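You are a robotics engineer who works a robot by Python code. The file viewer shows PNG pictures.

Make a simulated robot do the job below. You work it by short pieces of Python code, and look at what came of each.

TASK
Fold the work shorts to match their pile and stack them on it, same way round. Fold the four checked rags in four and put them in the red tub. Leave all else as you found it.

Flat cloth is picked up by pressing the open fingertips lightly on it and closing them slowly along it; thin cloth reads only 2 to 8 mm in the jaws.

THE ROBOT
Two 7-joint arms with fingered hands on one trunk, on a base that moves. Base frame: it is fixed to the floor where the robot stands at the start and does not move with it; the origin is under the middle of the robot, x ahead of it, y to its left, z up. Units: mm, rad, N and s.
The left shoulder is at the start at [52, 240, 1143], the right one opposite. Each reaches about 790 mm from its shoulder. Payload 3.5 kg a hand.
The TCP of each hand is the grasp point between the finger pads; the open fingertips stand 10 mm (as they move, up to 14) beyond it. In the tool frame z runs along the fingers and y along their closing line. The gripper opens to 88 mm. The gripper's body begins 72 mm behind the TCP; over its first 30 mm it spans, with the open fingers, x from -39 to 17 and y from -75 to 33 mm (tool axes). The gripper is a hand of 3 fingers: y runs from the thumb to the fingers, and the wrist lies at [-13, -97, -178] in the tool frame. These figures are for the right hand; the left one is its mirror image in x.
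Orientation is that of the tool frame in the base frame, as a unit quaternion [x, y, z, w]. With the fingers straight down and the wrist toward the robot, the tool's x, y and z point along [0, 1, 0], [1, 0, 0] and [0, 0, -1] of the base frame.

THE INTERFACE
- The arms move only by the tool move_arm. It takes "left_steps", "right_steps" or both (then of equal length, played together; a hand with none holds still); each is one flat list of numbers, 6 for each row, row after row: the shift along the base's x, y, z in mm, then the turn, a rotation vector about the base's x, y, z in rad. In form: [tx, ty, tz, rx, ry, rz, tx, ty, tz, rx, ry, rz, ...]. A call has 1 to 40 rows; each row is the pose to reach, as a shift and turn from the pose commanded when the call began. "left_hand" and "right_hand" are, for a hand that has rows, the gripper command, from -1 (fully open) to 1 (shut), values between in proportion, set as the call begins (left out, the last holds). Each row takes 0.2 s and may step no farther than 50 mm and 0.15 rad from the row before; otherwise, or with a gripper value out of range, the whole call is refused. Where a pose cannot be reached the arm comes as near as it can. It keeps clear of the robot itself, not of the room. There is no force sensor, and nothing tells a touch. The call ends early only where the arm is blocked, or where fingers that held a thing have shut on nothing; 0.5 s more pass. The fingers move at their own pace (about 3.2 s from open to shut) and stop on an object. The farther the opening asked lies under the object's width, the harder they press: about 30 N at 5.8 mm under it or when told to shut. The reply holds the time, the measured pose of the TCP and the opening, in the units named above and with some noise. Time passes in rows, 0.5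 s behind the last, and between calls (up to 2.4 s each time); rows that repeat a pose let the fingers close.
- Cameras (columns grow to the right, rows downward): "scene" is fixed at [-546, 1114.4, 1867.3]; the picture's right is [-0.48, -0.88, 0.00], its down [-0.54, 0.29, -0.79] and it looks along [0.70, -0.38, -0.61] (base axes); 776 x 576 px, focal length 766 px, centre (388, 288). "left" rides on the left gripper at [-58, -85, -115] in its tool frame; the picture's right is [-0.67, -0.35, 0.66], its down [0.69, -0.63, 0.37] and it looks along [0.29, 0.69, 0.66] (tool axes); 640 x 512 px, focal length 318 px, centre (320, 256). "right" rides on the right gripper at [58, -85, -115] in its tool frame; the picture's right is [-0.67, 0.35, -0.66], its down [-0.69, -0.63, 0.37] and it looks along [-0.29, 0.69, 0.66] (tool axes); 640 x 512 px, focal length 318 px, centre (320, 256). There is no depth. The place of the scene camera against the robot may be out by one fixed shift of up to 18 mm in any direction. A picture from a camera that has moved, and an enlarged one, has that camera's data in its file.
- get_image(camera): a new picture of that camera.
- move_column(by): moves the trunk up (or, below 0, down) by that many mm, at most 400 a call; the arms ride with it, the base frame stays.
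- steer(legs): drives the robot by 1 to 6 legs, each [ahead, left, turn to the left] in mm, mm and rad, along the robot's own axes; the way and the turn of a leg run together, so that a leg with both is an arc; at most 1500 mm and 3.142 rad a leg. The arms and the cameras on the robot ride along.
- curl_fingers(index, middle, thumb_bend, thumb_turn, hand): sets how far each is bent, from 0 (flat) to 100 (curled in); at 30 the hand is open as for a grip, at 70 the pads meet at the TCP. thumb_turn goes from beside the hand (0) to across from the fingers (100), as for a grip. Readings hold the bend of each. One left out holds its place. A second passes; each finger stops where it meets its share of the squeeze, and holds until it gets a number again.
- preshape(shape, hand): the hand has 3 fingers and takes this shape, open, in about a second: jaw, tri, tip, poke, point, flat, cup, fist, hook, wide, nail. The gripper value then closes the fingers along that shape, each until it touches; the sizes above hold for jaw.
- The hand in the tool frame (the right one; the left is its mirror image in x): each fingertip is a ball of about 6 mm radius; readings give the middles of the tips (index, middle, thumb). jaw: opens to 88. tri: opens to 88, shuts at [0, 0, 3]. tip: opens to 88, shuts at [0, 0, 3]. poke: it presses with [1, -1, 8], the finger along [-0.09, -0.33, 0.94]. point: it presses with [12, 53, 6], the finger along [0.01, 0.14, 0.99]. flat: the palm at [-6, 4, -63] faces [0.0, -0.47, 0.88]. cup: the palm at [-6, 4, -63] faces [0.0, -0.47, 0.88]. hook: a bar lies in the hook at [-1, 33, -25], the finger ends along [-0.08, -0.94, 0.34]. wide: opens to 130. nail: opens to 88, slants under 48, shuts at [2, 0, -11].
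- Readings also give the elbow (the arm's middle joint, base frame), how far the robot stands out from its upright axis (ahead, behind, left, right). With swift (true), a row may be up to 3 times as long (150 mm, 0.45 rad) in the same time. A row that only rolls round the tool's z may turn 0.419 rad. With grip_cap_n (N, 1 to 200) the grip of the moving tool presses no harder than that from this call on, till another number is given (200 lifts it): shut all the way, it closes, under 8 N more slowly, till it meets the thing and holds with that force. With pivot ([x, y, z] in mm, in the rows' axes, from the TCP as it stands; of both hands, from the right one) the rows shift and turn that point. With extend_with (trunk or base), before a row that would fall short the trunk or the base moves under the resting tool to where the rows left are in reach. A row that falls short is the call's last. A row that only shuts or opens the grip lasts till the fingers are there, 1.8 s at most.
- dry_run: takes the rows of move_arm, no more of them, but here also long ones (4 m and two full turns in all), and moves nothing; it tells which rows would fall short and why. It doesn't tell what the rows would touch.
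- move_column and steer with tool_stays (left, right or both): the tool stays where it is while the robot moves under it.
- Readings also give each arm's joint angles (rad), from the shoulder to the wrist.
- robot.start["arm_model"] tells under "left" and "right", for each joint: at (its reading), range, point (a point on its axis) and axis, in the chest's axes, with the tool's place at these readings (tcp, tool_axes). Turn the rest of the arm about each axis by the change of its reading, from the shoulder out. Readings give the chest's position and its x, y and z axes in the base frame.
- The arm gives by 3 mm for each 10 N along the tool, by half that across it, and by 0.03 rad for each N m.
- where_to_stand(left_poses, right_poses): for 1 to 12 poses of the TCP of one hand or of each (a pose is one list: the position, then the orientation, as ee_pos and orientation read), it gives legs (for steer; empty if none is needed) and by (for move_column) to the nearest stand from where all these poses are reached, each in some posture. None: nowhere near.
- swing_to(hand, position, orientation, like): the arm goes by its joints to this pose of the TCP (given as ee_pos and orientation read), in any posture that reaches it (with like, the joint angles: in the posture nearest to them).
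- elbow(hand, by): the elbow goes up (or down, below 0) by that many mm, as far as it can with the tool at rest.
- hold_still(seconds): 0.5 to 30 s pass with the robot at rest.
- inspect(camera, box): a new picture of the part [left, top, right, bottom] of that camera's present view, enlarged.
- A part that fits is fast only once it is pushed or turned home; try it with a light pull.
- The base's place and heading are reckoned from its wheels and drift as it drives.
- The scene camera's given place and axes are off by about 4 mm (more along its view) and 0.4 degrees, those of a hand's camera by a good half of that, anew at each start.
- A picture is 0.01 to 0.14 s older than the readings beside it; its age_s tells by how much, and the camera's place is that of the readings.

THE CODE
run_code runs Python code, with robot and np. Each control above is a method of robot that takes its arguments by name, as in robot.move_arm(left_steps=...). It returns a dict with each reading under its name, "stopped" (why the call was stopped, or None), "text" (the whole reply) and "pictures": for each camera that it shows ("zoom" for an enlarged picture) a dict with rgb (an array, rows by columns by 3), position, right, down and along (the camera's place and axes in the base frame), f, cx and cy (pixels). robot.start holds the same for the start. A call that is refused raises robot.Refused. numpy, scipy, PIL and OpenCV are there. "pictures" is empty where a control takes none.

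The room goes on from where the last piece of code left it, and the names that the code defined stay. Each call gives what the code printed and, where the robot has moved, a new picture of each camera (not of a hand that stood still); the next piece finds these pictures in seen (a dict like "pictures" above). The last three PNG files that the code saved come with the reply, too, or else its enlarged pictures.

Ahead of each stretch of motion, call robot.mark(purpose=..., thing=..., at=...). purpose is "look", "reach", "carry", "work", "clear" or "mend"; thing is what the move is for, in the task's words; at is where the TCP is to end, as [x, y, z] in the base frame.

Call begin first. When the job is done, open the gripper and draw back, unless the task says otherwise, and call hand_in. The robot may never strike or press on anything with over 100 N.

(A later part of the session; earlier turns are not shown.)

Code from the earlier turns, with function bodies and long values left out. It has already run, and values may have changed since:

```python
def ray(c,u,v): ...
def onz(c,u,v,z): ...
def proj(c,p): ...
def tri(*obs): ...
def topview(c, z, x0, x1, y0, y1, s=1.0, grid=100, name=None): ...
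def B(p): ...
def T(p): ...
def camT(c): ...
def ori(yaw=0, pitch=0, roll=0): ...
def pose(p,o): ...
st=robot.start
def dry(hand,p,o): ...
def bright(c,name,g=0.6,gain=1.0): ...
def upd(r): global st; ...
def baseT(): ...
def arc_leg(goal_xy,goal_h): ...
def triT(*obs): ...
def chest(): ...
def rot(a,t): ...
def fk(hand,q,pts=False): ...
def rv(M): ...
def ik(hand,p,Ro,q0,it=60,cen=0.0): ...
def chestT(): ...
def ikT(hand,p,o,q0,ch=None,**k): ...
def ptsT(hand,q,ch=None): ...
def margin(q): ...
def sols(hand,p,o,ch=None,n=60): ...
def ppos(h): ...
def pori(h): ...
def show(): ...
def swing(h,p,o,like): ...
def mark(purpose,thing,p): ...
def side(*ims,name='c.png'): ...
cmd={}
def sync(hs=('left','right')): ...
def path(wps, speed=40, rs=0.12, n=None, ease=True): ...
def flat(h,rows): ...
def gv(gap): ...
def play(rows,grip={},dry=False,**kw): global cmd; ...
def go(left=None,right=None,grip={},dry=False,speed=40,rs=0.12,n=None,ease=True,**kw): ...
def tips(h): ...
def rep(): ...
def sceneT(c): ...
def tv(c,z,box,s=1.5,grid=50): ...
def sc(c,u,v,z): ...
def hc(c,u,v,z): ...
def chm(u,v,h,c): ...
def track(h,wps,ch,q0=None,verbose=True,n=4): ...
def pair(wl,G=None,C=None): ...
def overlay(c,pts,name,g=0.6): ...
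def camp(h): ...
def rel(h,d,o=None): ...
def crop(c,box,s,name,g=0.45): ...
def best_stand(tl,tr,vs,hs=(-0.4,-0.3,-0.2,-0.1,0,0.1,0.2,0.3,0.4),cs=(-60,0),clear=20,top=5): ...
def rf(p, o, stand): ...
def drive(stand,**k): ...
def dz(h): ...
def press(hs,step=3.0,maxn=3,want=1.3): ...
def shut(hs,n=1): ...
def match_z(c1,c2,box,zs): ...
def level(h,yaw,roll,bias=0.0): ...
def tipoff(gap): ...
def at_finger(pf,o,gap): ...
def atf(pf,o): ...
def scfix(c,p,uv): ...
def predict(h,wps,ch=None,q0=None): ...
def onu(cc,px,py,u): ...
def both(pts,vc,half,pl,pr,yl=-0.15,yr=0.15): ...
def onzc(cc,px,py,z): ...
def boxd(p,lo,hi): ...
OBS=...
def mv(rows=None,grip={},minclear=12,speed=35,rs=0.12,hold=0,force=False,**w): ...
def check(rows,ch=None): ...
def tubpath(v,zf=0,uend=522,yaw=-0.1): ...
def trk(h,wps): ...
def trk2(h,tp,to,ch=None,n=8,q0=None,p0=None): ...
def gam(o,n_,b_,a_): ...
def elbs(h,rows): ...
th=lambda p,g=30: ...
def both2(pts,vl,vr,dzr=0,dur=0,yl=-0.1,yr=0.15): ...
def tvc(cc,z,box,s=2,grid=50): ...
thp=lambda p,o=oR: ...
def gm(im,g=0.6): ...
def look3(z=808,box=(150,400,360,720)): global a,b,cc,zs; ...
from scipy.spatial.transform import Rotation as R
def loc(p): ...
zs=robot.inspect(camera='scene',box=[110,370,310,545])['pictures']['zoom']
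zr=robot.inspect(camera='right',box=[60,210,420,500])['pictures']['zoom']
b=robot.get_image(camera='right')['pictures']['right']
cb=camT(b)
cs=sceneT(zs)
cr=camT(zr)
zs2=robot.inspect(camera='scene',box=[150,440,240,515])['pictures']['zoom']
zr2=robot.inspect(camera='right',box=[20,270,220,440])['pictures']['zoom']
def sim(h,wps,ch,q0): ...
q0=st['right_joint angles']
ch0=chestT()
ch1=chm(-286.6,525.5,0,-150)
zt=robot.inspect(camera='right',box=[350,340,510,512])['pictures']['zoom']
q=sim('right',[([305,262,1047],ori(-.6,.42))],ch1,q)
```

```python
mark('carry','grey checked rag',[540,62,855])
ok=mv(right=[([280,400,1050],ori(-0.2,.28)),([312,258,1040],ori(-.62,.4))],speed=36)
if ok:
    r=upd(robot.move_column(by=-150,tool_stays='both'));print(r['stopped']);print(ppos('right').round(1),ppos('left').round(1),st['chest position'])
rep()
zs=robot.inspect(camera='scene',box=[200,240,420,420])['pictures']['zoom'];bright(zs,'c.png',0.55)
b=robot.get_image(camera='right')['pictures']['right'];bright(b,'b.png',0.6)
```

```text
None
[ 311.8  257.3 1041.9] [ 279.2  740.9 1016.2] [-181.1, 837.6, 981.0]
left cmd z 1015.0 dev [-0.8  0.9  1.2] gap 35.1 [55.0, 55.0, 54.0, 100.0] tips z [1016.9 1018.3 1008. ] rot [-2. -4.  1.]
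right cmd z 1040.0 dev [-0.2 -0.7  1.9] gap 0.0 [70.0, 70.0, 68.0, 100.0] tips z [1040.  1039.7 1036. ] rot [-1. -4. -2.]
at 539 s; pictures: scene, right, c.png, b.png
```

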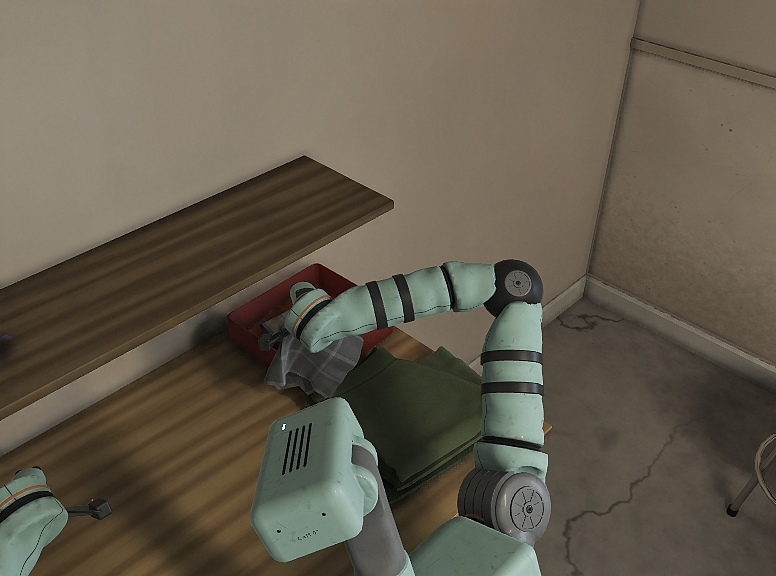

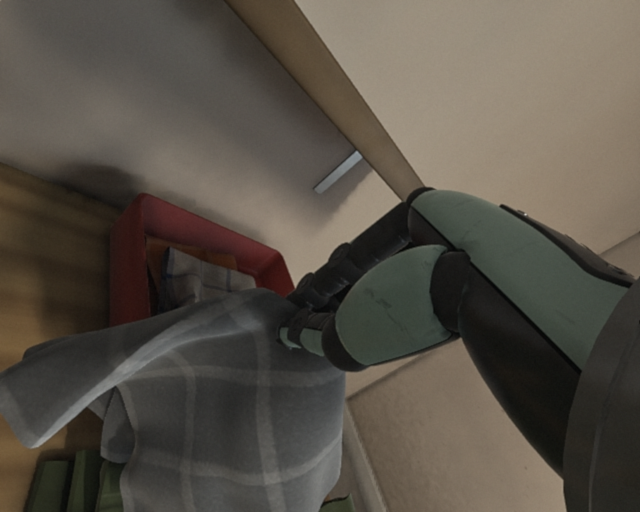

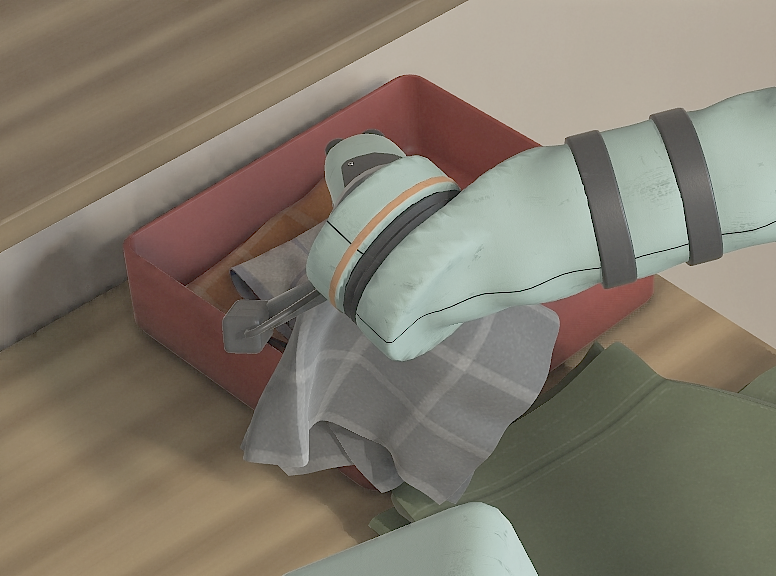

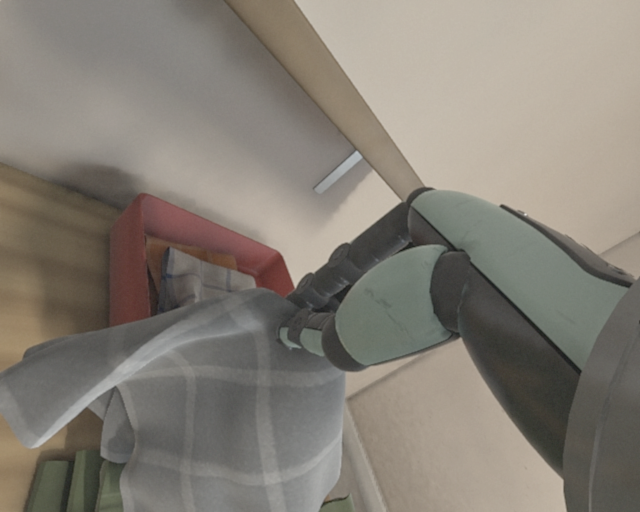

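```python
yw_=-.65
ok=mv(right=[([352,218,995],ori(yw_,.42)),([397,180,950],ori(yw_,.4)),([447,140,912],ori(yw_,.38)),([500,98,885],ori(yw_,.38))],speed=24)
rep()
zs=robot.inspect(camera='scene',box=[215,250,405,400])['pictures']['zoom'];bright(zs,'c.png',0.55)
b=robot.get_image(camera='right')['pictures']['right'];bright(b,'b.png',0.6)
```

```text
[(20, 'right', 'back', 'shelf', 4)] every row is in reach
right  {'right': (array([ 2.18,  1.15, -2.05,  1.17,  1.3 , -1.04,  1.79]), array([  95.,  125., 1081.]))}
left cmd z 1015.0 dev [-0.1  0.7 -0.2] gap 35.1 [55.0, 55.0, 54.0, 100.0] tips z [1015.5 1016.8 1006.6] rot [-3. -2. -1.]
right cmd z 885.0 dev [ 0.9  0.4 -0.6] gap 0.0 [70.0, 70.0, 68.0, 100.0] tips z [882.4 882.1 878.6] rot [-3. -1. -0.]
at 543 s; pictures: scene, right, c.png, b.png
```

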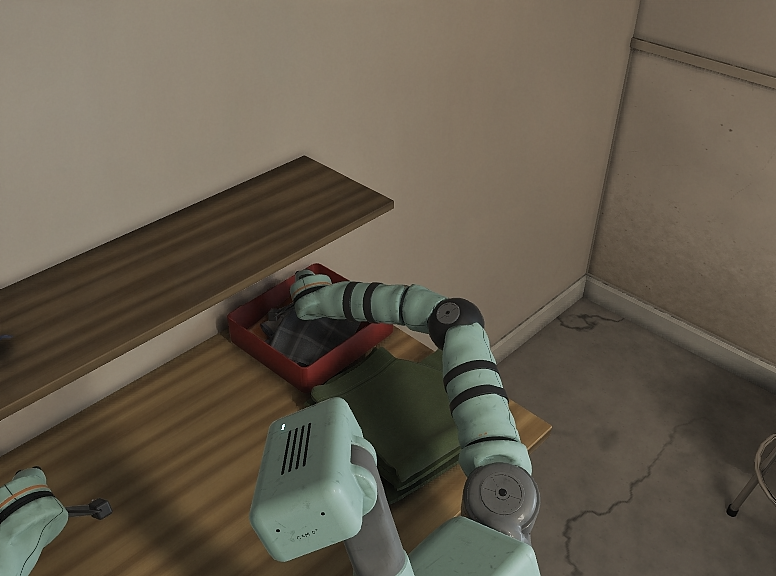

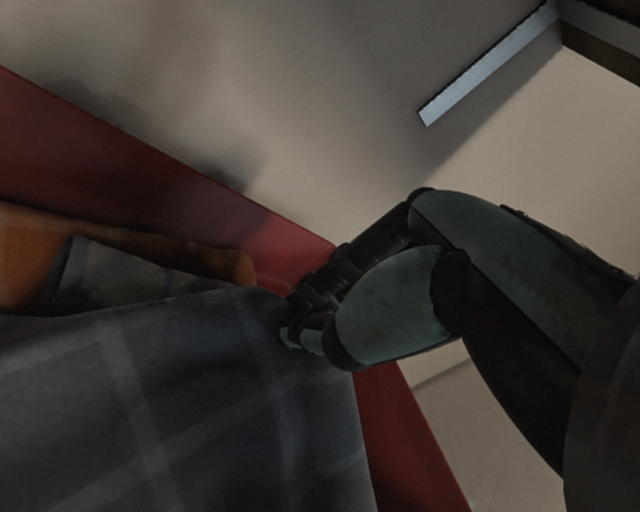

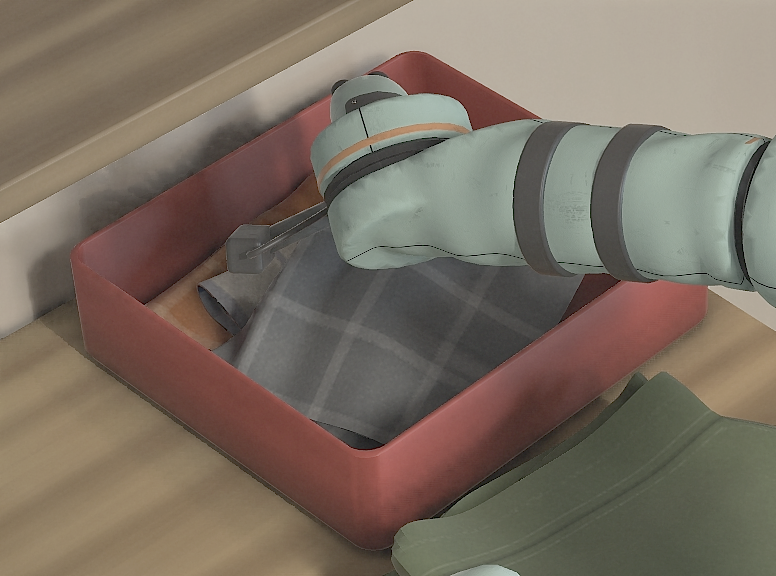

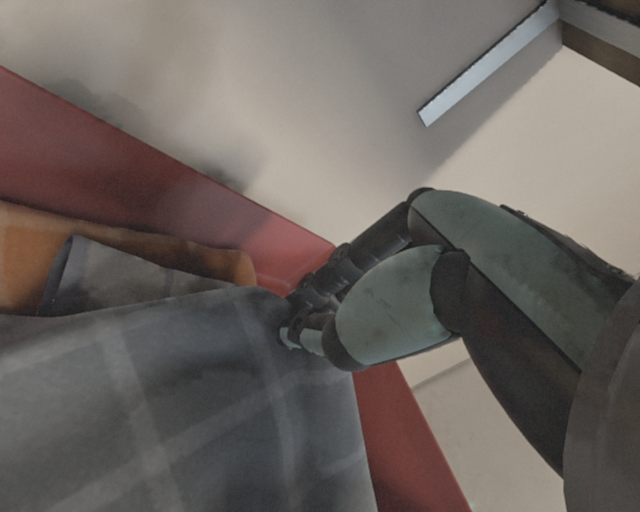

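```python
ok=mv(right=[([520,82,870],ori(yw_,.36)),([531,73,850],ori(yw_,.33))],speed=16)
rep()
zs=robot.inspect(camera='scene',box=[215,250,405,400])['pictures']['zoom'];bright(zs,'c.png',0.55)
b=robot.get_image(camera='right')['pictures']['right'];bright(b,'b.png',0.5)
```

```text
left cmd z 1015.0 dev [-0.3  0.8  0. ] gap 35.1 [55.0, 55.0, 54.0, 100.0] tips z [1015.7 1017.1 1006.8] rot [-2. -4.  1.]
right cmd z 850.0 dev [1.5 0.6 0.2] gap 0.0 [70.0, 70.0, 68.0, 100.0] tips z [848.  847.5 844.8] rot [-3. -2.  3.]
at 545 s; pictures: scene, right, c.png, b.png
```

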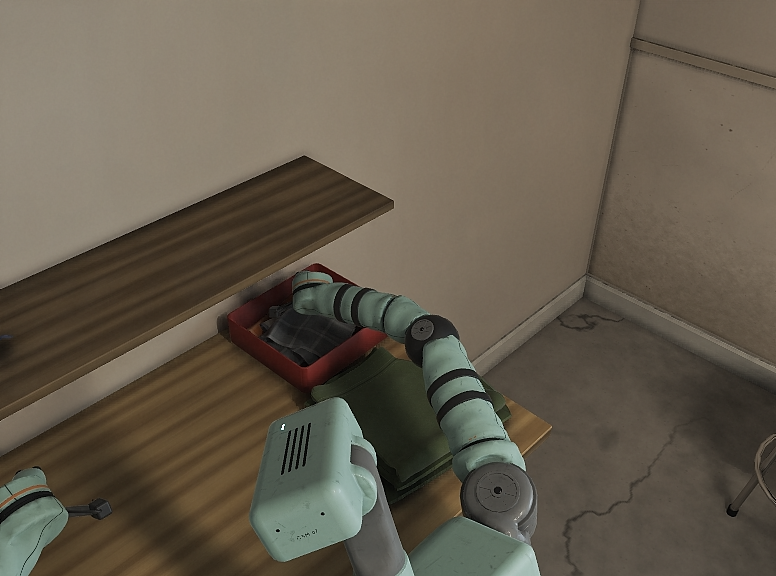

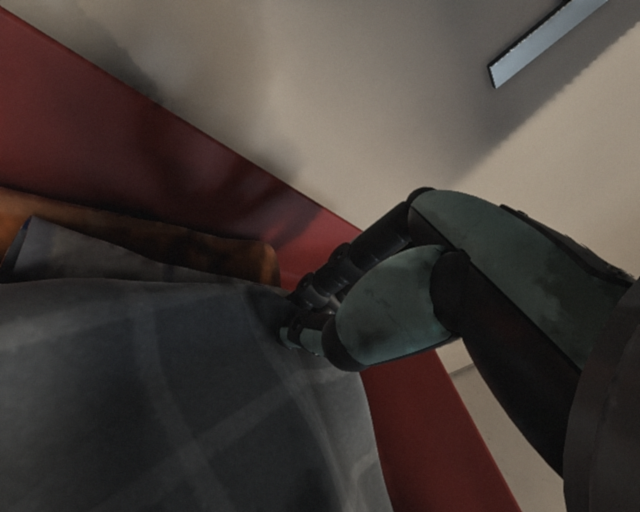

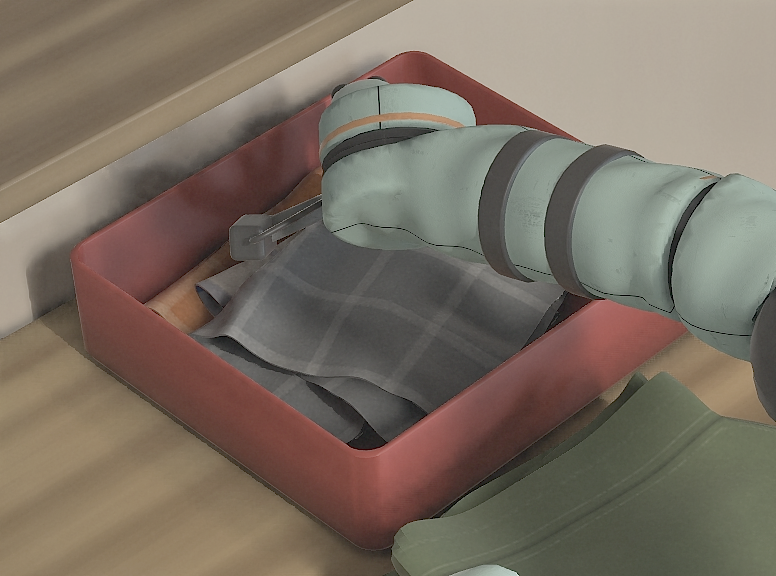

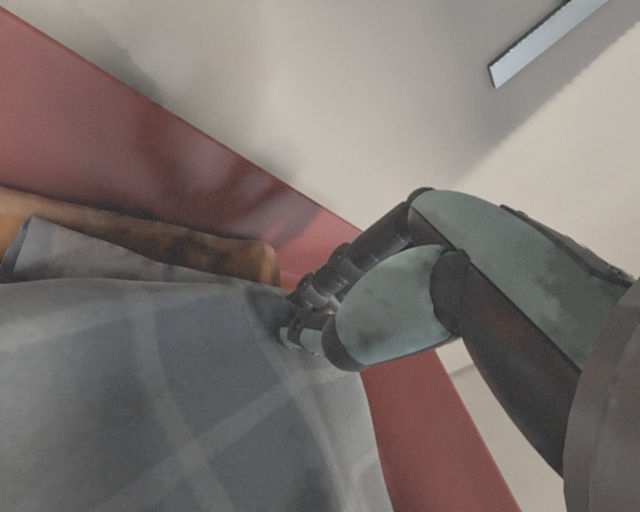

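```python
mark('clear','grey checked rag',[310,250,1000])
ok=mv(right=[([533,71,876],ori(yw_,.36)),([480,112,903],ori(yw_,.42)),([385,180,955],ori(-.55,.42)),([310,250,1000],ori(-.4,.35))],grip={'right':gv(32)},hold=5,speed=30)
rep()
zs=robot.inspect(camera='scene',box=[215,250,405,400])['pictures']['zoom'];bright(zs,'c.png',0.55)
zr=robot.inspect(camera='right',box=[60,170,380,460])['pictures']['zoom'];bright(zr,'b.png',0.5)
```

```text
[(25, 'right', 'wrist', 'shelf', 7)] every row is in reach
right  {'right': (array([ 2.58,  1.51, -1.84,  2.12,  1.61, -1.7 ,  2.06]), array([  -4.,   65., 1137.]))}
left cmd z 1015.0 dev [-0.1  0.6 -0.2] gap 35.1 [55.0, 55.0, 54.0, 100.0] tips z [1015.5 1016.8 1006.6] rot [-3. -2. -1.]
right cmd z 1000.0 dev [-0.   0.8 -0.7] gap 33.6 [56.0, 55.0, 54.0, 100.0] tips z [1004.9 1003.9  989.9] rot [ 1. -2. -3.]
at 550 s; pictures: scene, right, c.png, b.png
```

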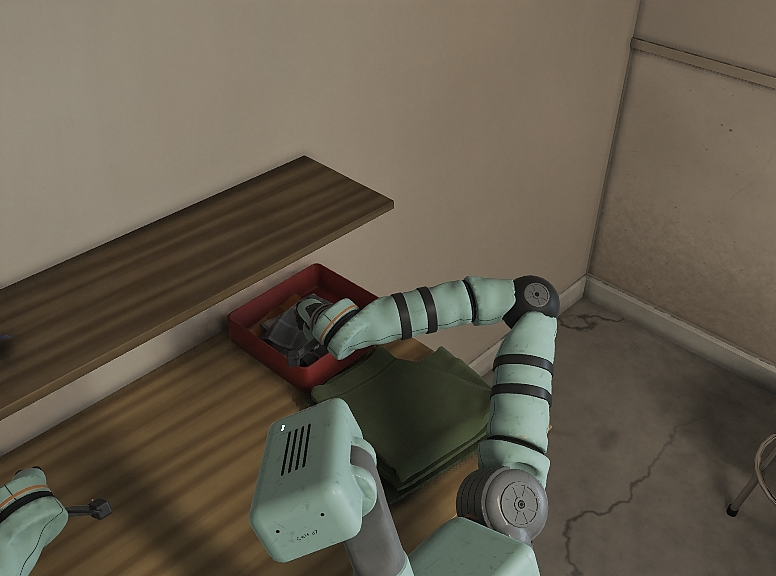

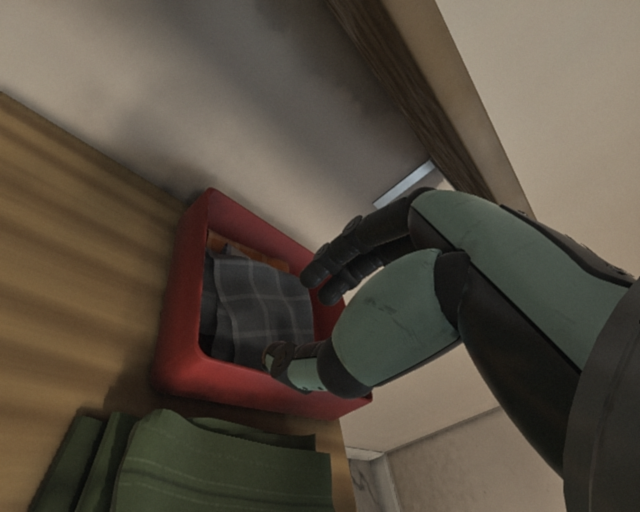

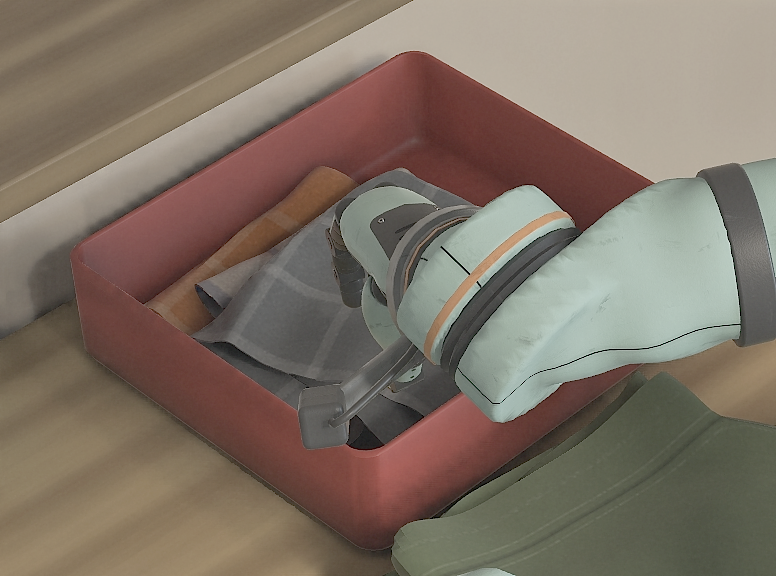

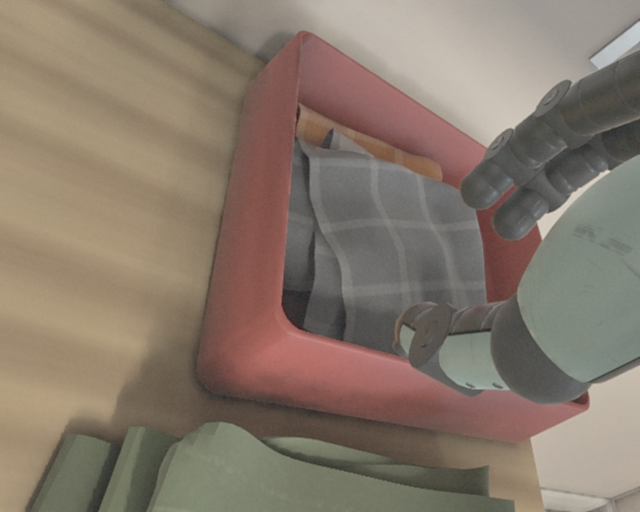

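```python
zl0=robot.inspect(camera='left',box=[50,10,250,210])['pictures']['zoom'];bright(zl0,'a.png',0.6)
mark('reach','blue checked rag',[280,740,1165])
r=upd(robot.move_column(by=150));print(r['stopped']);sync()
print(ppos('left').round(1),ppos('right').round(1),st['chest position'])
a=robot.get_image(camera='left')['pictures']['left'];bright(a,'b.png',0.6)
zs=robot.inspect(camera='scene',box=[215,250,405,400])['pictures']['zoom'];bright(zs,'c.png',0.55)
```

```text
None
[ 280.9  741.1 1163.1] [ 311.3  251.  1148.7] [-246.5, 818.2, 1148.8]
at 552 s; pictures: scene, right, left, a.png, b.png, c.png
```

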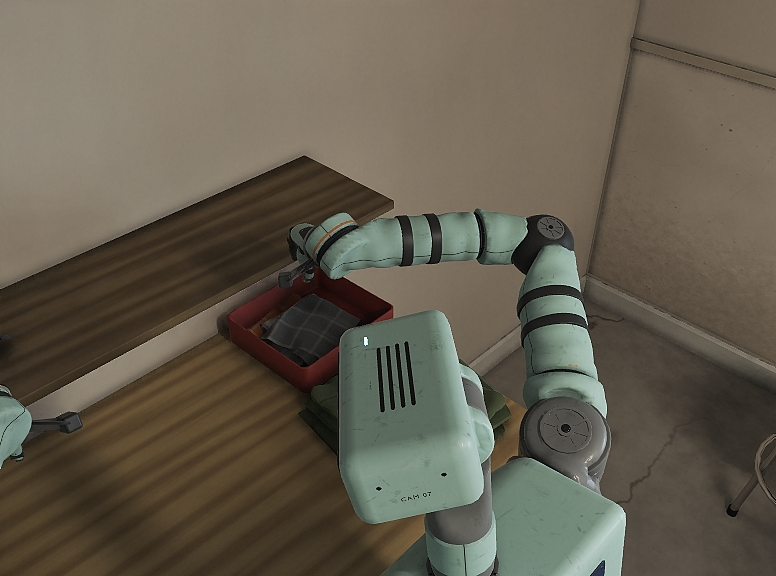

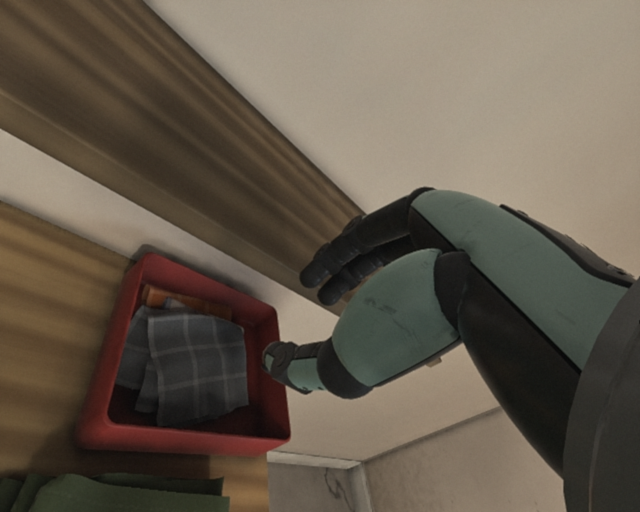

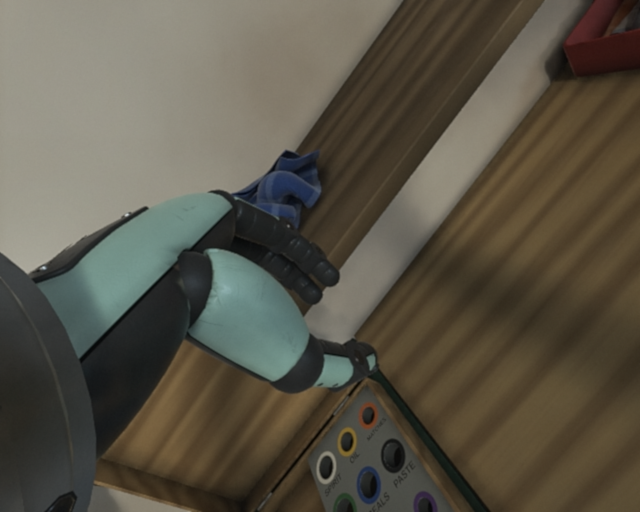

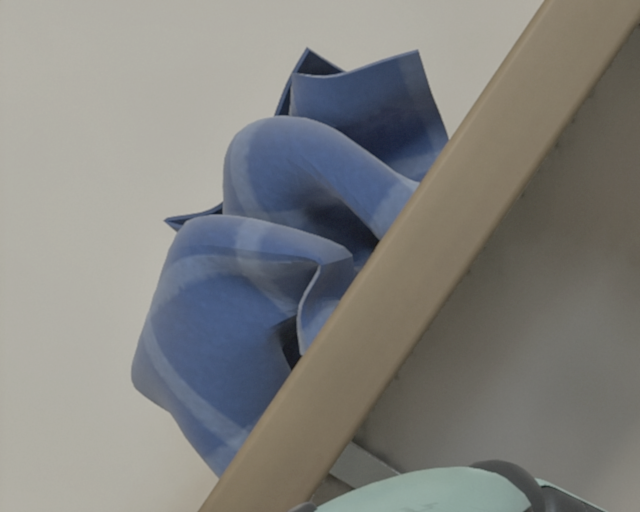

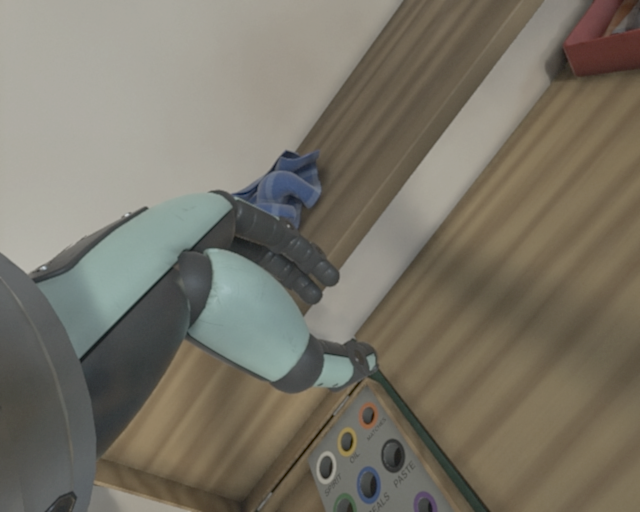

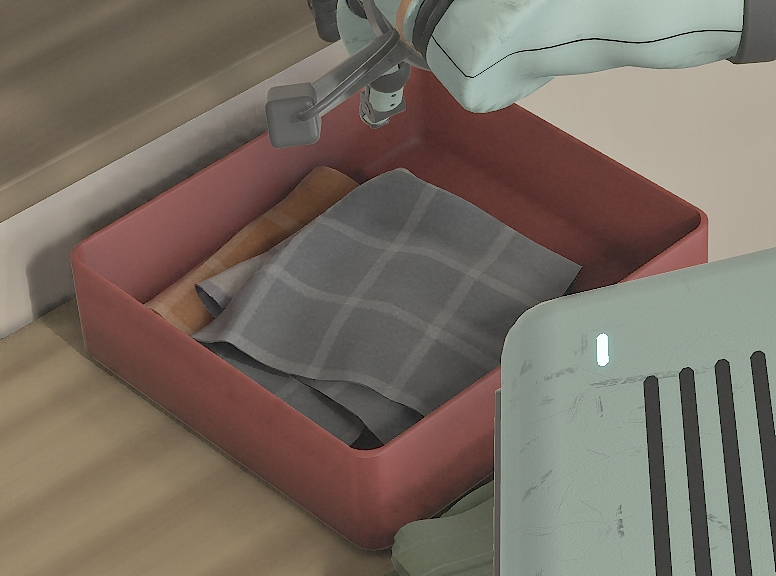

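```python
zr=robot.inspect(camera='right',box=[80,270,290,450])['pictures']['zoom'];bright(zr,'a.png',0.55)
cs=sceneT(zs);cs['position']=cs['position']+[0,-10,6]
side(gm(tvc(cs,840,(350,630,-30,270),2.2),0.8),gm(tvc(camT(zr),840,(350,630,-30,270),2.2),0.8),name='c.png')
zl1=robot.inspect(camera='left',box=[215,135,345,240])['pictures']['zoom'];bright(zl1,'b.png',0.6)
```

```text
at 552 s; pictures: a.png, c.png, b.png
```

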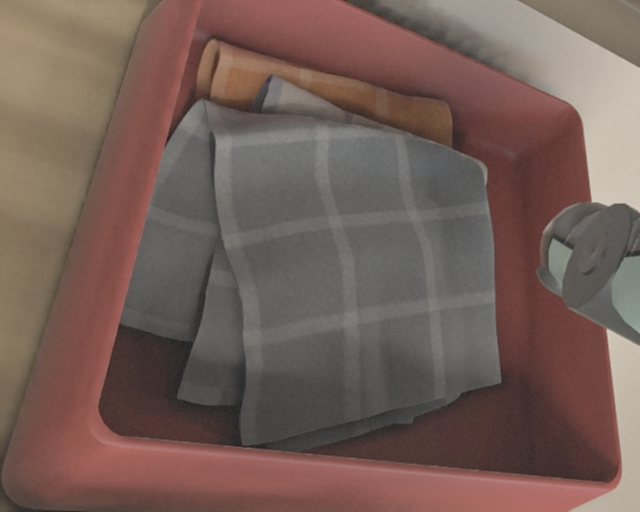

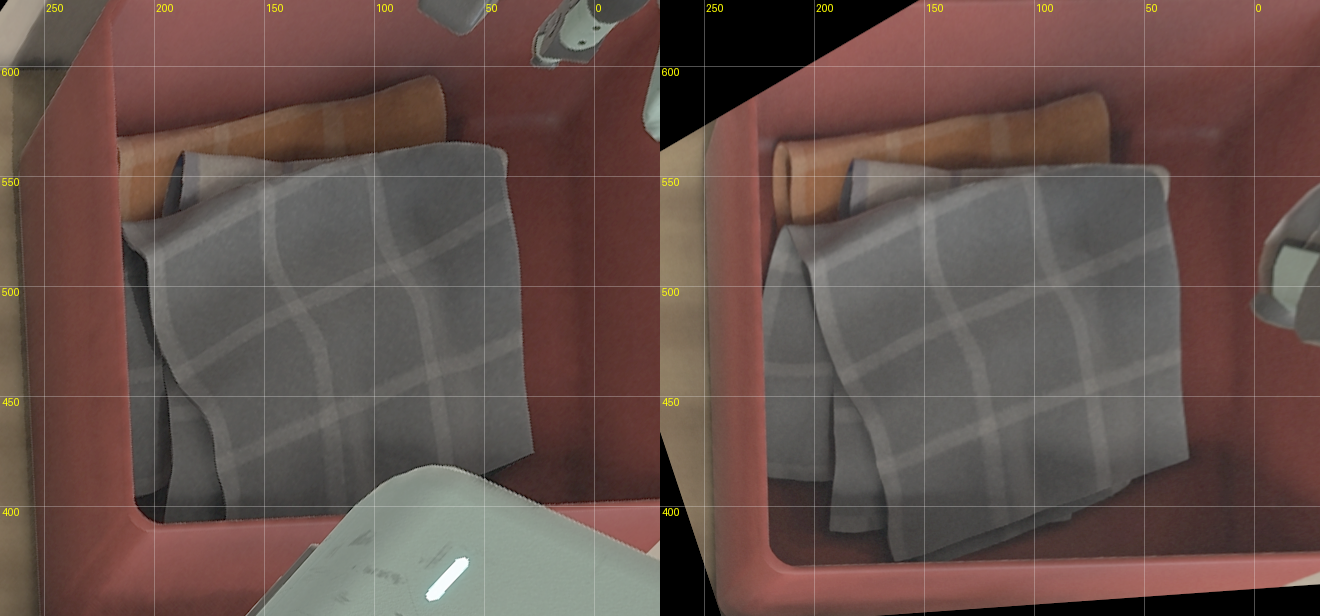

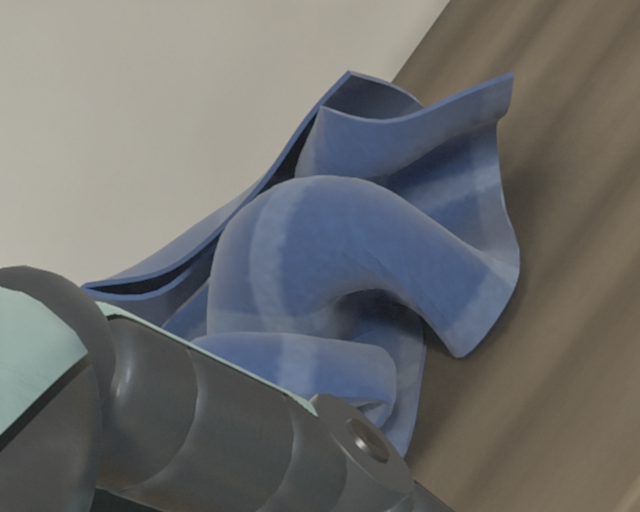

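```python
zs=robot.inspect(camera='scene',box=[248,285,368,375])['pictures']['zoom'];bright(zs,'c.png',0.5)
zr=robot.inspect(camera='right',box=[105,295,265,435])['pictures']['zoom'];bright(zr,'b.png',0.45)
print(camT(zr)['position'])
```

```text
[ 224.02  352.41 1226.3 ]
at 552 s; pictures: c.png, b.png
```

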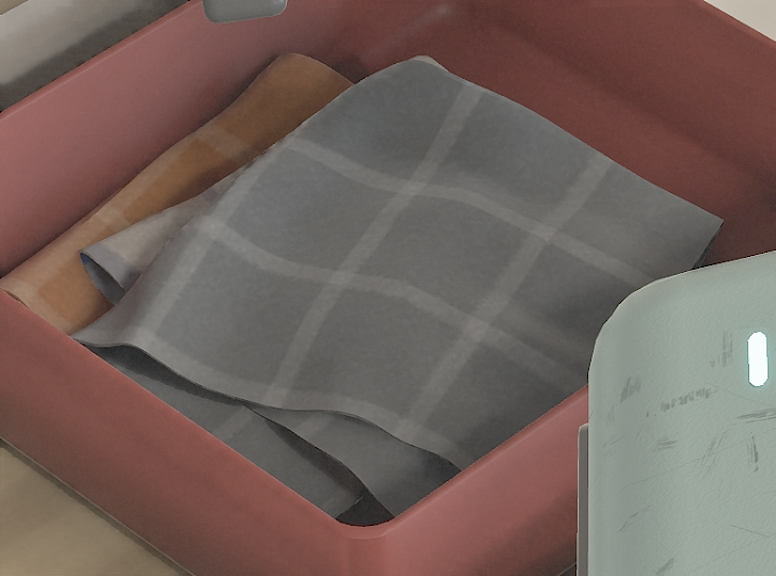

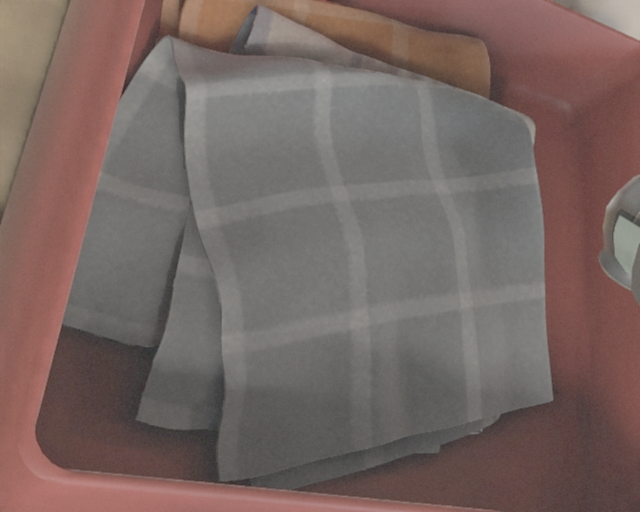

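```python
cs=sceneT(zs);cs['position']=cs['position']+[0,-10,6];cr=camT(zr)
for n,a_,b_ in [('x11',(410,188),(443,186)),('x21',(343,278),(338,196)),('x12',(545,232),(464,299)),('x22',(477,328),(360,318)),('closed end',(723,222),(553,400)),('fold end',(76,339),(168,37)),('edge1',(272,402),(208,217)),('edge2',(405,432),(234,345)),('centre stripe1',(283,150),(425,92)),('centre stripe2',(212,225),(324,78)),('centre stripe3',(146,335),(197,92)),('closed1',(478,88),(537,177)),('closed2',(606,157),(545,290)),('bottom stripe',(232,432),(160,197)),('white corner',(80,253),(258,7))]:
    print(n,*tri((cs,*a_),(cr,*b_)))
for z in (815,830):print(z,[onz(cr,*p,z).round(0) for p in [(220,480),(137,420),(62,325),(155,346),(438,452),(482,432),(255,487)]])
```

```text
x11 [479.8 111.3 871. ] [1.5, 1.5]
x21 [468.5 149.4 862.2] [1.1, 1.1]
x12 [443.4  88.4 859.1] [0.4, 0.4]
x22 [430.7 127.9 851.1] [0.3, 0.3]
closed end [419.6  32.7 844.5] [0.5, 0.5]
fold end [530.5 211.8 835.8] [0.4, 0.4]
edge1 [466.5 181.9 831.2] [1.9, 1.9]
edge2 [416.5 169.2 842.9] [1.2, 1.2]
centre stripe1 [510.6 133.6 883.2] [4.6, 4.6]
centre stripe2 [519.  161.1 860.4] [1.9, 1.9]
centre stripe3 [502.5 202.5 849. ] [1.5, 1.5]
closed1 [482.9  79.8 891.7] [0.2, 0.2]
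closed2 [453.6  52.4 863.6] [0.3, 0.3]
bottom stripe [474.4 194.8 821.2] [0.3, 0.3]
white corner [574.6 175.4 822.3] [3.0, 3.0]
815 [array([385., 151., 815.]), array([400., 182., 815.]), array([425., 213., 815.]), array([424., 182., 815.]), array([405.,  66., 815.]), array([416.,  46., 815.]), array([384., 139., 815.])]
830 [array([379., 158., 830.]), array([393., 188., 830.]), array([418., 218., 830.]), array([417., 188., 830.]), array([398.,  77., 830.]), array([409.,  57., 830.]), array([378., 146., 830.])]
at 552 s; pictures: none, as the robot has not moved
```

```python
q0=st['right_joint angles'];print(q0,cmd['right'][0])
for c_ in (0,-80,-150):
  ch=chm(-286.6,525.5,0,c_) if c_ else chestT()
  for yw_,rl in ((1.4,0),(1.4,0.3),(1.4,-0.3),(-1.2,0)):
    print('c',c_,'yaw',yw_,'roll',rl)
    q=q0
    for s in np.linspace(0,1,6)[1:-1]:
        q,e,a=ikT('right',np.array([311,251,1148])*(1-s)+np.array([340,170,960])*s,ori(-0.4*(1-s)+yw_*s,.35*(1-s)+.1*s,rl*s),q,ch,it=30)
    q=sim('right',[([370,170,930],ori(yw_,.1,rl)),([402,172,825],ori(yw_,.0,rl))],ch,q)
```

```text
[1.815, 1.309, -1.328, 1.885, 1.454, -1.737, 1.953] [ 311.35  250.96 1148.7 ]
c 0 yaw 1.4 roll 0
[370. 170. 930.] err 40.8 0.042 q4 0.43 marg 0.02 elb [  53.  144. 1126.] (-9, 'wrist', 'shelf')
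[402. 172. 825.] err 88.7 0.066 q4 0.43 marg 0.04 elb [  52.  157. 1084.] (47, 'palm', 'pile')
c 0 yaw 1.4 roll 0.3
[370. 170. 930.] err 89.5 0.127 q4 0.56 marg 0.01 elb [  46.  132. 1123.] (-8, 'wrist', 'shelf')
[402. 172. 825.] err 129.0 0.12 q4 0.56 marg 0.04 elb [  47.  143. 1092.] (52, 'wrist', 'shelf')
c 0 yaw 1.4 roll -0.3
[370. 170. 930.] err 0.0 0.0 q4 0.7 marg 0.24 elb [  27.  106. 1117.] (10, 'wrist', 'shelf')
[402. 172. 825.] err 30.4 0.016 q4 0.03 marg 0.0 elb [  69.  210. 1073.] (16, 'palm', 'tub')
c 0 yaw -1.2 roll 0
[370. 170. 930.] err 0.0 0.0 q4 1.1 marg 0.59 elb [  62.  156. 1161.] (3, 'wrist', 'shelf')
[402. 172. 825.] err 0.0 0.0 q4 0.38 marg 0.35 elb [  80.  246. 1083.] (44, 'palm', 'pile')
c -80 yaw 1.4 roll 0
[370. 170. 930.] err 0.1 0.0 q4 0.35 marg 0.0 elb [  92.  149. 1078.] (-43, 'wrist', 'shelf')
[402. 172. 825.] err 33.5 0.027 q4 0.43 marg 0.03 elb [  92.  152. 1035.] (45, 'wrist', 'shelf')
c -80 yaw 1.4 roll 0.3
[370. 170. 930.] err 58.9 0.07 q4 0.08 marg 0.05 elb [ 110.  191. 1088.] (-42, 'wrist', 'shelf')
[402. 172. 825.] err 92.2 0.219 q4 0.43 marg 0.4 elb [ 91. 168. 989.] (59, 'wrist', 'shelf')
c -80 yaw 1.4 roll -0.3
[370. 170. 930.] err 0.1 0.0 q4 1.05 marg 0.24 elb [  24.   62. 1069.] (10, 'wrist', 'shelf')
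[402. 172. 825.] err 0.0 0.0 q4 0.78 marg 0.37 elb [  60.  104. 1023.] (16, 'palm', 'tub')
c -80 yaw -1.2 roll 0
[370. 170. 930.] err 0.0 0.0 q4 1.36 marg 0.47 elb [  72.  124. 1122.] (3, 'wrist', 'shelf')
[402. 172. 825.] err 0.0 0.0 q4 1.06 marg 0.66 elb [  94.  152. 1060.] (44, 'palm', 'pile')
c -150 yaw 1.4 roll 0
[370. 170. 930.] err 0.1 0.0 q4 0.77 marg 0.0 elb [  91.   95. 1015.] (-43, 'wrist', 'shelf')
[402. 172. 825.] err 0.1 0.0 q4 0.6 marg 0.22 elb [117. 126. 975.] (42, 'wrist', 'shelf')
c -150 yaw 1.4 roll 0.3
[370. 170. 930.] err 91.5 0.917 q4 0.43 marg 0.0 elb [127. 145. 999.] (-41, 'wrist', 'shelf')
[402. 172. 825.] err 132.5 2.805 q4 0.43 marg 0.0 elb [101. 143. 858.] (-65, 'elbow', 'pile')
c -150 yaw 1.4 roll -0.3
[370. 170. 930.] err 0.0 0.0 q4 1.21 marg 0.19 elb [  35.   45. 1016.] (10, 'wrist', 'shelf')
[402. 172. 825.] err 0.0 0.0 q4 1.13 marg 0.37 elb [ 60.  61. 975.] (16, 'palm', 'tub')
c -150 yaw -1.2 roll 0
[370. 170. 930.] err 0.0 0.0 q4 1.5 marg 0.36 elb [  82.  107. 1077.] (3, 'wrist', 'shelf')
[402. 172. 825.] err 0.0 0.0 q4 1.35 marg 0.51 elb [ 106.  116. 1020.] (44, 'palm', 'pile')
at 552 s; pictures: none, as the robot has not moved
```

```python
def lean(o,l):return R.from_rotvec([0,-l,0])*o
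mark('mend','grey checked rag',[395,172,900])
ok=mv(right=[([322,222,1020],lean(ori(-0.75,.2),.15)),([360,190,945],lean(ori(-1.05,.08),.25)),([395,168,900],lean(ori(-1.2,.0),.25))],speed=36)
rep()
b=robot.get_image(camera='right')['pictures']['right'];bright(b,'b.png',0.45)
print(camT(b)['position'])
gm(tv(b,825,(350,590,10,270),3),0.7).save('a.png')
```

```text
[(25, 'right', 'wrist', 'shelf', 9)] every row is in reach
right  {'right': (array([ 1.45,  0.9 , -1.46,  1.13,  1.31, -1.55,  2.49]), array([  53.,  141., 1137.]))}
left cmd z 1163.1 dev [-0.6 -0.4  1.8] gap 35.1 [55.0, 55.0, 54.0, 100.0] tips z [1165.6 1167.  1156.8] rot [0. 0. 0.]
right cmd z 900.0 dev [-1.2 -0.5  0.6] gap 33.6 [56.0, 55.0, 54.0, 100.0] tips z [901.4 897.2 896.9] rot [ 7. -0. -2.]
[ 388.07  268.   1018.  ]
at 555 s; pictures: scene, right, b.png, a.png
```

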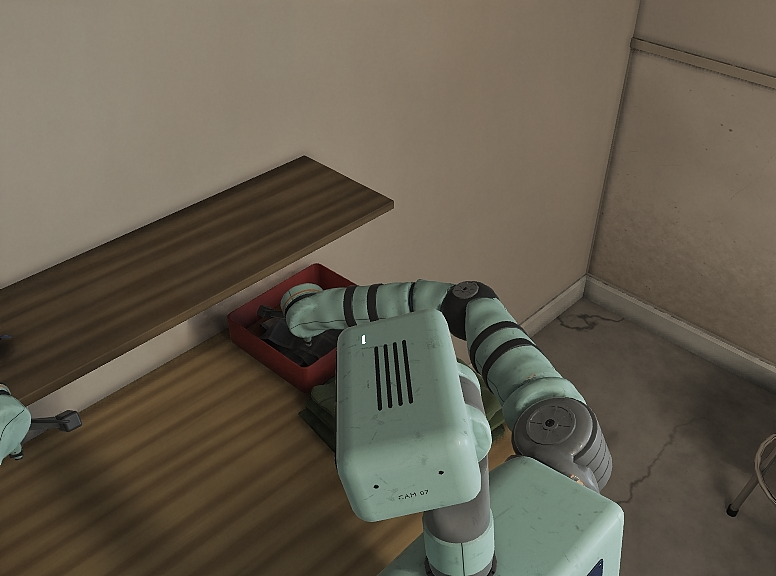

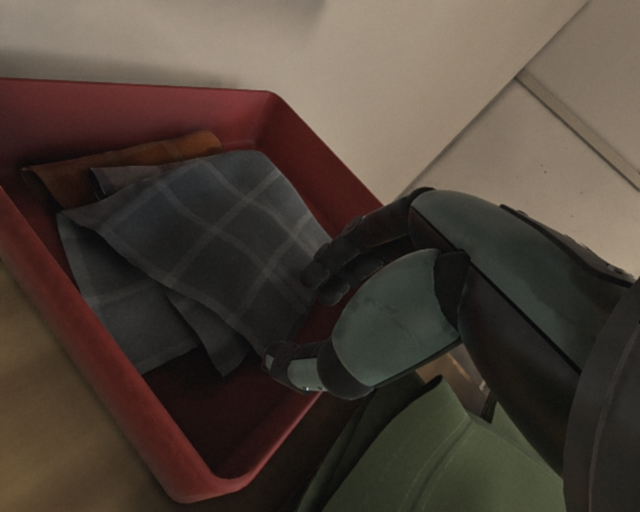

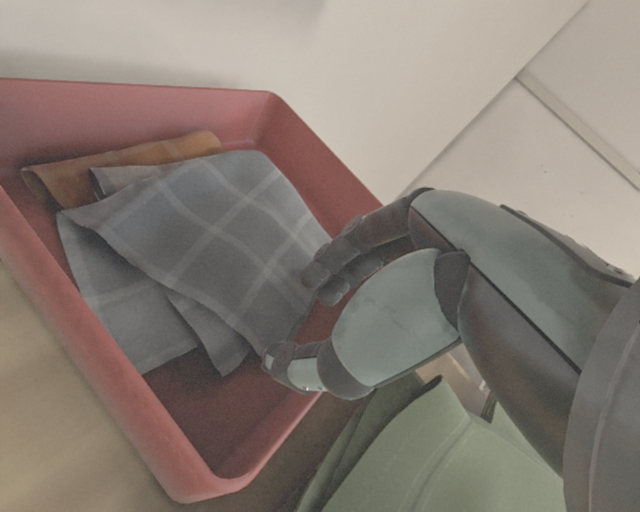

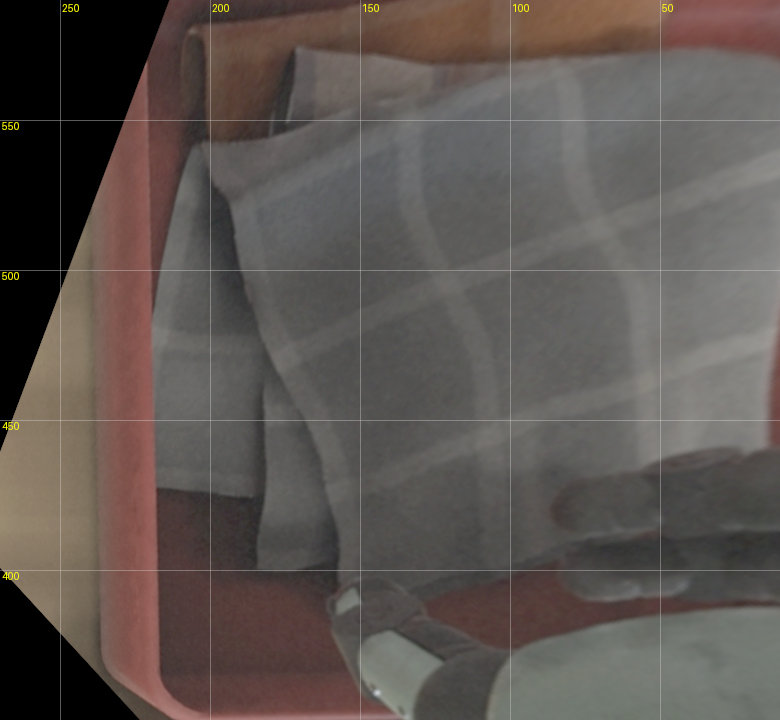

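```python
zr3=robot.inspect(camera='right',box=[40,180,340,420])['pictures']['zoom'];bright(zr3,'b.png',0.42)
c3=camT(zr3);cb=camT(b)
for n,a_,b_ in [('x11',(443,186),(245,203)),('x21',(338,196),(211,230)),('x12',(464,299),(283,248)),('x22',(360,318),(246,286)),('fold end',(168,37),(63,212)),('edge1',(208,217),(172,279)),('edge2',(234,345),(235,321)),('2nd corner',(137,420),(224,376)),('white corner',(258,7),(90,169)),('bottom stripe',(160,197),(130,289)),('centre3',(197,92),(105,228))]:
    print(n,*tri((cr,*a_),(cb,*b_)))
```

```text
x11 [504.9  85.5 835.2] [0.7, 0.7]
x21 [490.7 129.8 831.2] [1.6, 1.6]
x12 [461.3  66.4 821. ] [4.9, 4.9]
x22 [451.2 108.3 805.2] [7.5, 7.5]
fold end [686.  140.  639.7] [1.7, 1.7]
edge1 [468.1 177.1 829. ] [2.2, 2.2]
edge2 [422.8 160.7 831. ] [1.5, 1.5]
2nd corner [400.6 180.1 813.7] [1.5, 1.5]
white corner [529.1 195.2 871. ] [0.6, 0.6]
bottom stripe [486.6 187.6 801.1] [0.8, 0.8]
centre3 [523.4 188.2 821. ] [2.2, 2.2]
at 555 s; pictures: b.png
```

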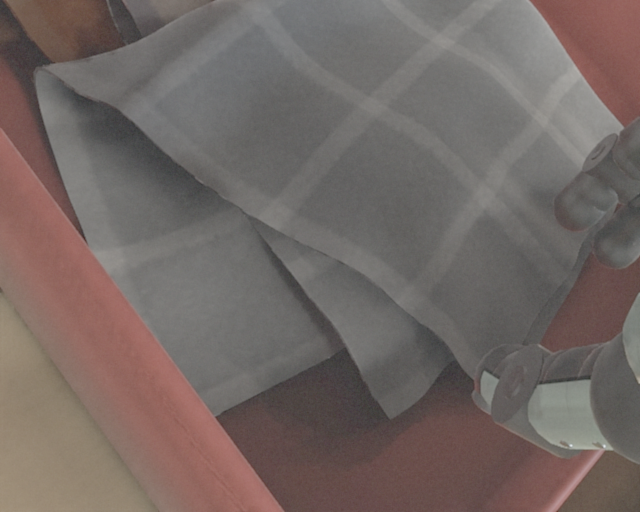

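```python
print('2nd stripe',*tri((cs,305,432),(c3,300,280),(cr,180,268)))
print('top edge s2',*tri((cs,400,436),(c3,398,305),(cr,223,347)))
print('top edge s1',*tri((cs,268,406),(c3,268,226),(cr,198,220)))
print('2nd corner',*tri((c3,391,418),(cr,137,420)))
print('fold end',*tri((cs,76,339),(c3,40,68),(cr,168,37)))
print('x22',*tri((cs,477,328),(c3,484,195),(cr,360,318)))
print('x12',*tri((cs,545,232),(c3,541,116),(cr,464,299)))
print('x21',*tri((cs,343,278),(c3,372,106),(cr,338,196)))
print('x11',*tri((cs,410,188),(c3,440,40),(cr,443,186)))
for p in [(0,130),(100,260),(218,415),(285,510)]:print('rim',onz(c3,*p,861).round(0))
for p in [(222,476),(235,478),(280,430),(320,396)]:print('rim',onz(cb,*p,861).round(0))
for p in [(218,415),(345,349)]:print('bottom end',onz(c3,*p,810).round(0))
for p in [(391,418),(420,396),(452,362),(370,390),(345,349),(300,282)]:print('2nd',onz(c3,*p,815).round(0),onz(c3,*p,822).round(0))
for p in [(472,378),(525,340),(560,290),(590,245)]:print('top',onz(c3,*p,822).round(0))
```

```text
2nd stripe [444.3 187.1 835.3] [1.3, 1.6, 2.0]
top edge s2 [423.3 166.2 832.8] [1.6, 1.6, 3.2]
top edge s1 [464.6 184.2 832.3] [2.4, 1.8, 1.7]
2nd corner [401.  179.8 812.7] [1.3, 1.3]
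fold end [538.6 206.8 827.4] [0.5, 1.9, 2.1]
x22 [438.3 121.4 841.6] [0.9, 1.2, 2.0]
x12 [453.2  79.4 847.2] [1.0, 1.5, 2.4]
x21 [478.8 141.8 850.7] [1.1, 1.8, 2.5]
x11 [495.8  98.4 852.4] [1.9, 1.0, 2.8]
rim [499. 230. 861.]
rim [462. 228. 861.]
rim [420. 227. 861.]
rim [397. 227. 861.]
rim [366. 224. 861.]
rim [362. 221. 861.]
rim [361. 193. 861.]
rim [357. 164. 861.]
bottom end [430. 213. 810.]
bottom end [427. 176. 810.]
2nd [401. 179. 815.] [400. 182. 822.]
2nd [401. 168. 815.] [400. 172. 822.]
2nd [403. 153. 815.] [402. 157. 822.]
2nd [411. 179. 815.] [410. 182. 822.]
2nd [426. 178. 815.] [424. 181. 822.]
2nd [451. 177. 815.] [449. 180. 822.]
top [395. 155. 822.]
top [393. 131. 822.]
top [399. 105. 822.]
top [406.  79. 822.]
at 555 s; pictures: none, as the robot has not moved
```

```python
oP=lean(ori(-1.5,.13),.22)
G=np.array([411,168,817.5])
print('tips',(G+oP.apply(np.array(st['right_fingertips']))).round(1))
for nm,pt in (('thumb knuckle',[0,-44,-55]),('body',[0,-75,-72]),('body2',[17,-75,-72]),('body3',[-39,-75,-72]),('body4',[-39,33,-72]),('fing',[-24,40,-45])):print(nm,(G+oP.apply(pt)).round(0))
q=sim('right',[([407,168,860],oP),(G,oP),([420,178,860],oP),([447,200,868],lean(ori(-1.3,.0),.25))],chestT(),st['right_joint angles'])
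```

```text
tips [[417.1 146.  819.6]
 [404.  144.8 815.6]
 [410.2 189.8 812.5]]
thumb knuckle [397. 219. 864.]
body [392. 251. 876.]
body2 [408. 253. 880.]
body3 [354. 249. 868.]
body4 [358. 142. 883.]
fing [379. 133. 861.]
[407. 168. 860.] err 0.0 0.0 q4 0.58 marg 0.4 elb [  80.  232. 1095.] (33, 'wrist', 'shelf')
[411.  168.  817.5] err 4.8 0.007 q4 0.1 marg 0.06 elb [  76.  301. 1061.] (30, 'palm', 'pile')
[420. 178. 860.] err 1.4 0.003 q4 0.2 marg 0.16 elb [  83.  292. 1085.] (31, 'wrist', 'shelf')
[447. 200. 868.] err 0.5 0.001 q4 0.2 marg 0.16 elb [  85.  289. 1093.] (15, 'wrist', 'shelf')
at 555 s; pictures: none, as the robot has not moved
```

```python
r=upd(robot.move_column(by=-70,tool_stays='both'));print(r['stopped'])
oP=lean(ori(-1.5,.12),.17)
G=np.array([411,168,817.5])
ok=mv(right=[([408,169,855],oP),([410.5,169,832],oP)],speed=22)
rep();print(tips('right').round(1))
zr4=robot.inspect(camera='right',box=[120,220,400,440])['pictures']['zoom'];bright(zr4,'b.png',0.42)
```

```text
None
[(19, 'right', 'wrist', 'shelf', 1)] every row is in reach
right  {'right': (array([ 1.6 ,  0.78, -1.48,  0.94,  1.54, -1.9 ,  2.76]), array([ 102.,  182., 1057.]))}
left cmd z 1163.1 dev [-0.8 -0.1  2. ] gap 35.1 [55.0, 55.0, 54.0, 100.0] tips z [1165.8 1167.2 1156.9] rot [-1. -3. -0.]
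right cmd z 832.0 dev [-0.4 -0.6  1.8] gap 33.6 [56.0, 55.0, 54.0, 100.0] tips z [835.5 832.  829. ] rot [-3. -4.  1.]
[[416.3 146.4 835.5]
 [403.  145.1 832. ]
 [409.  190.2 829. ]]
at 558 s; pictures: scene, right, b.png
```

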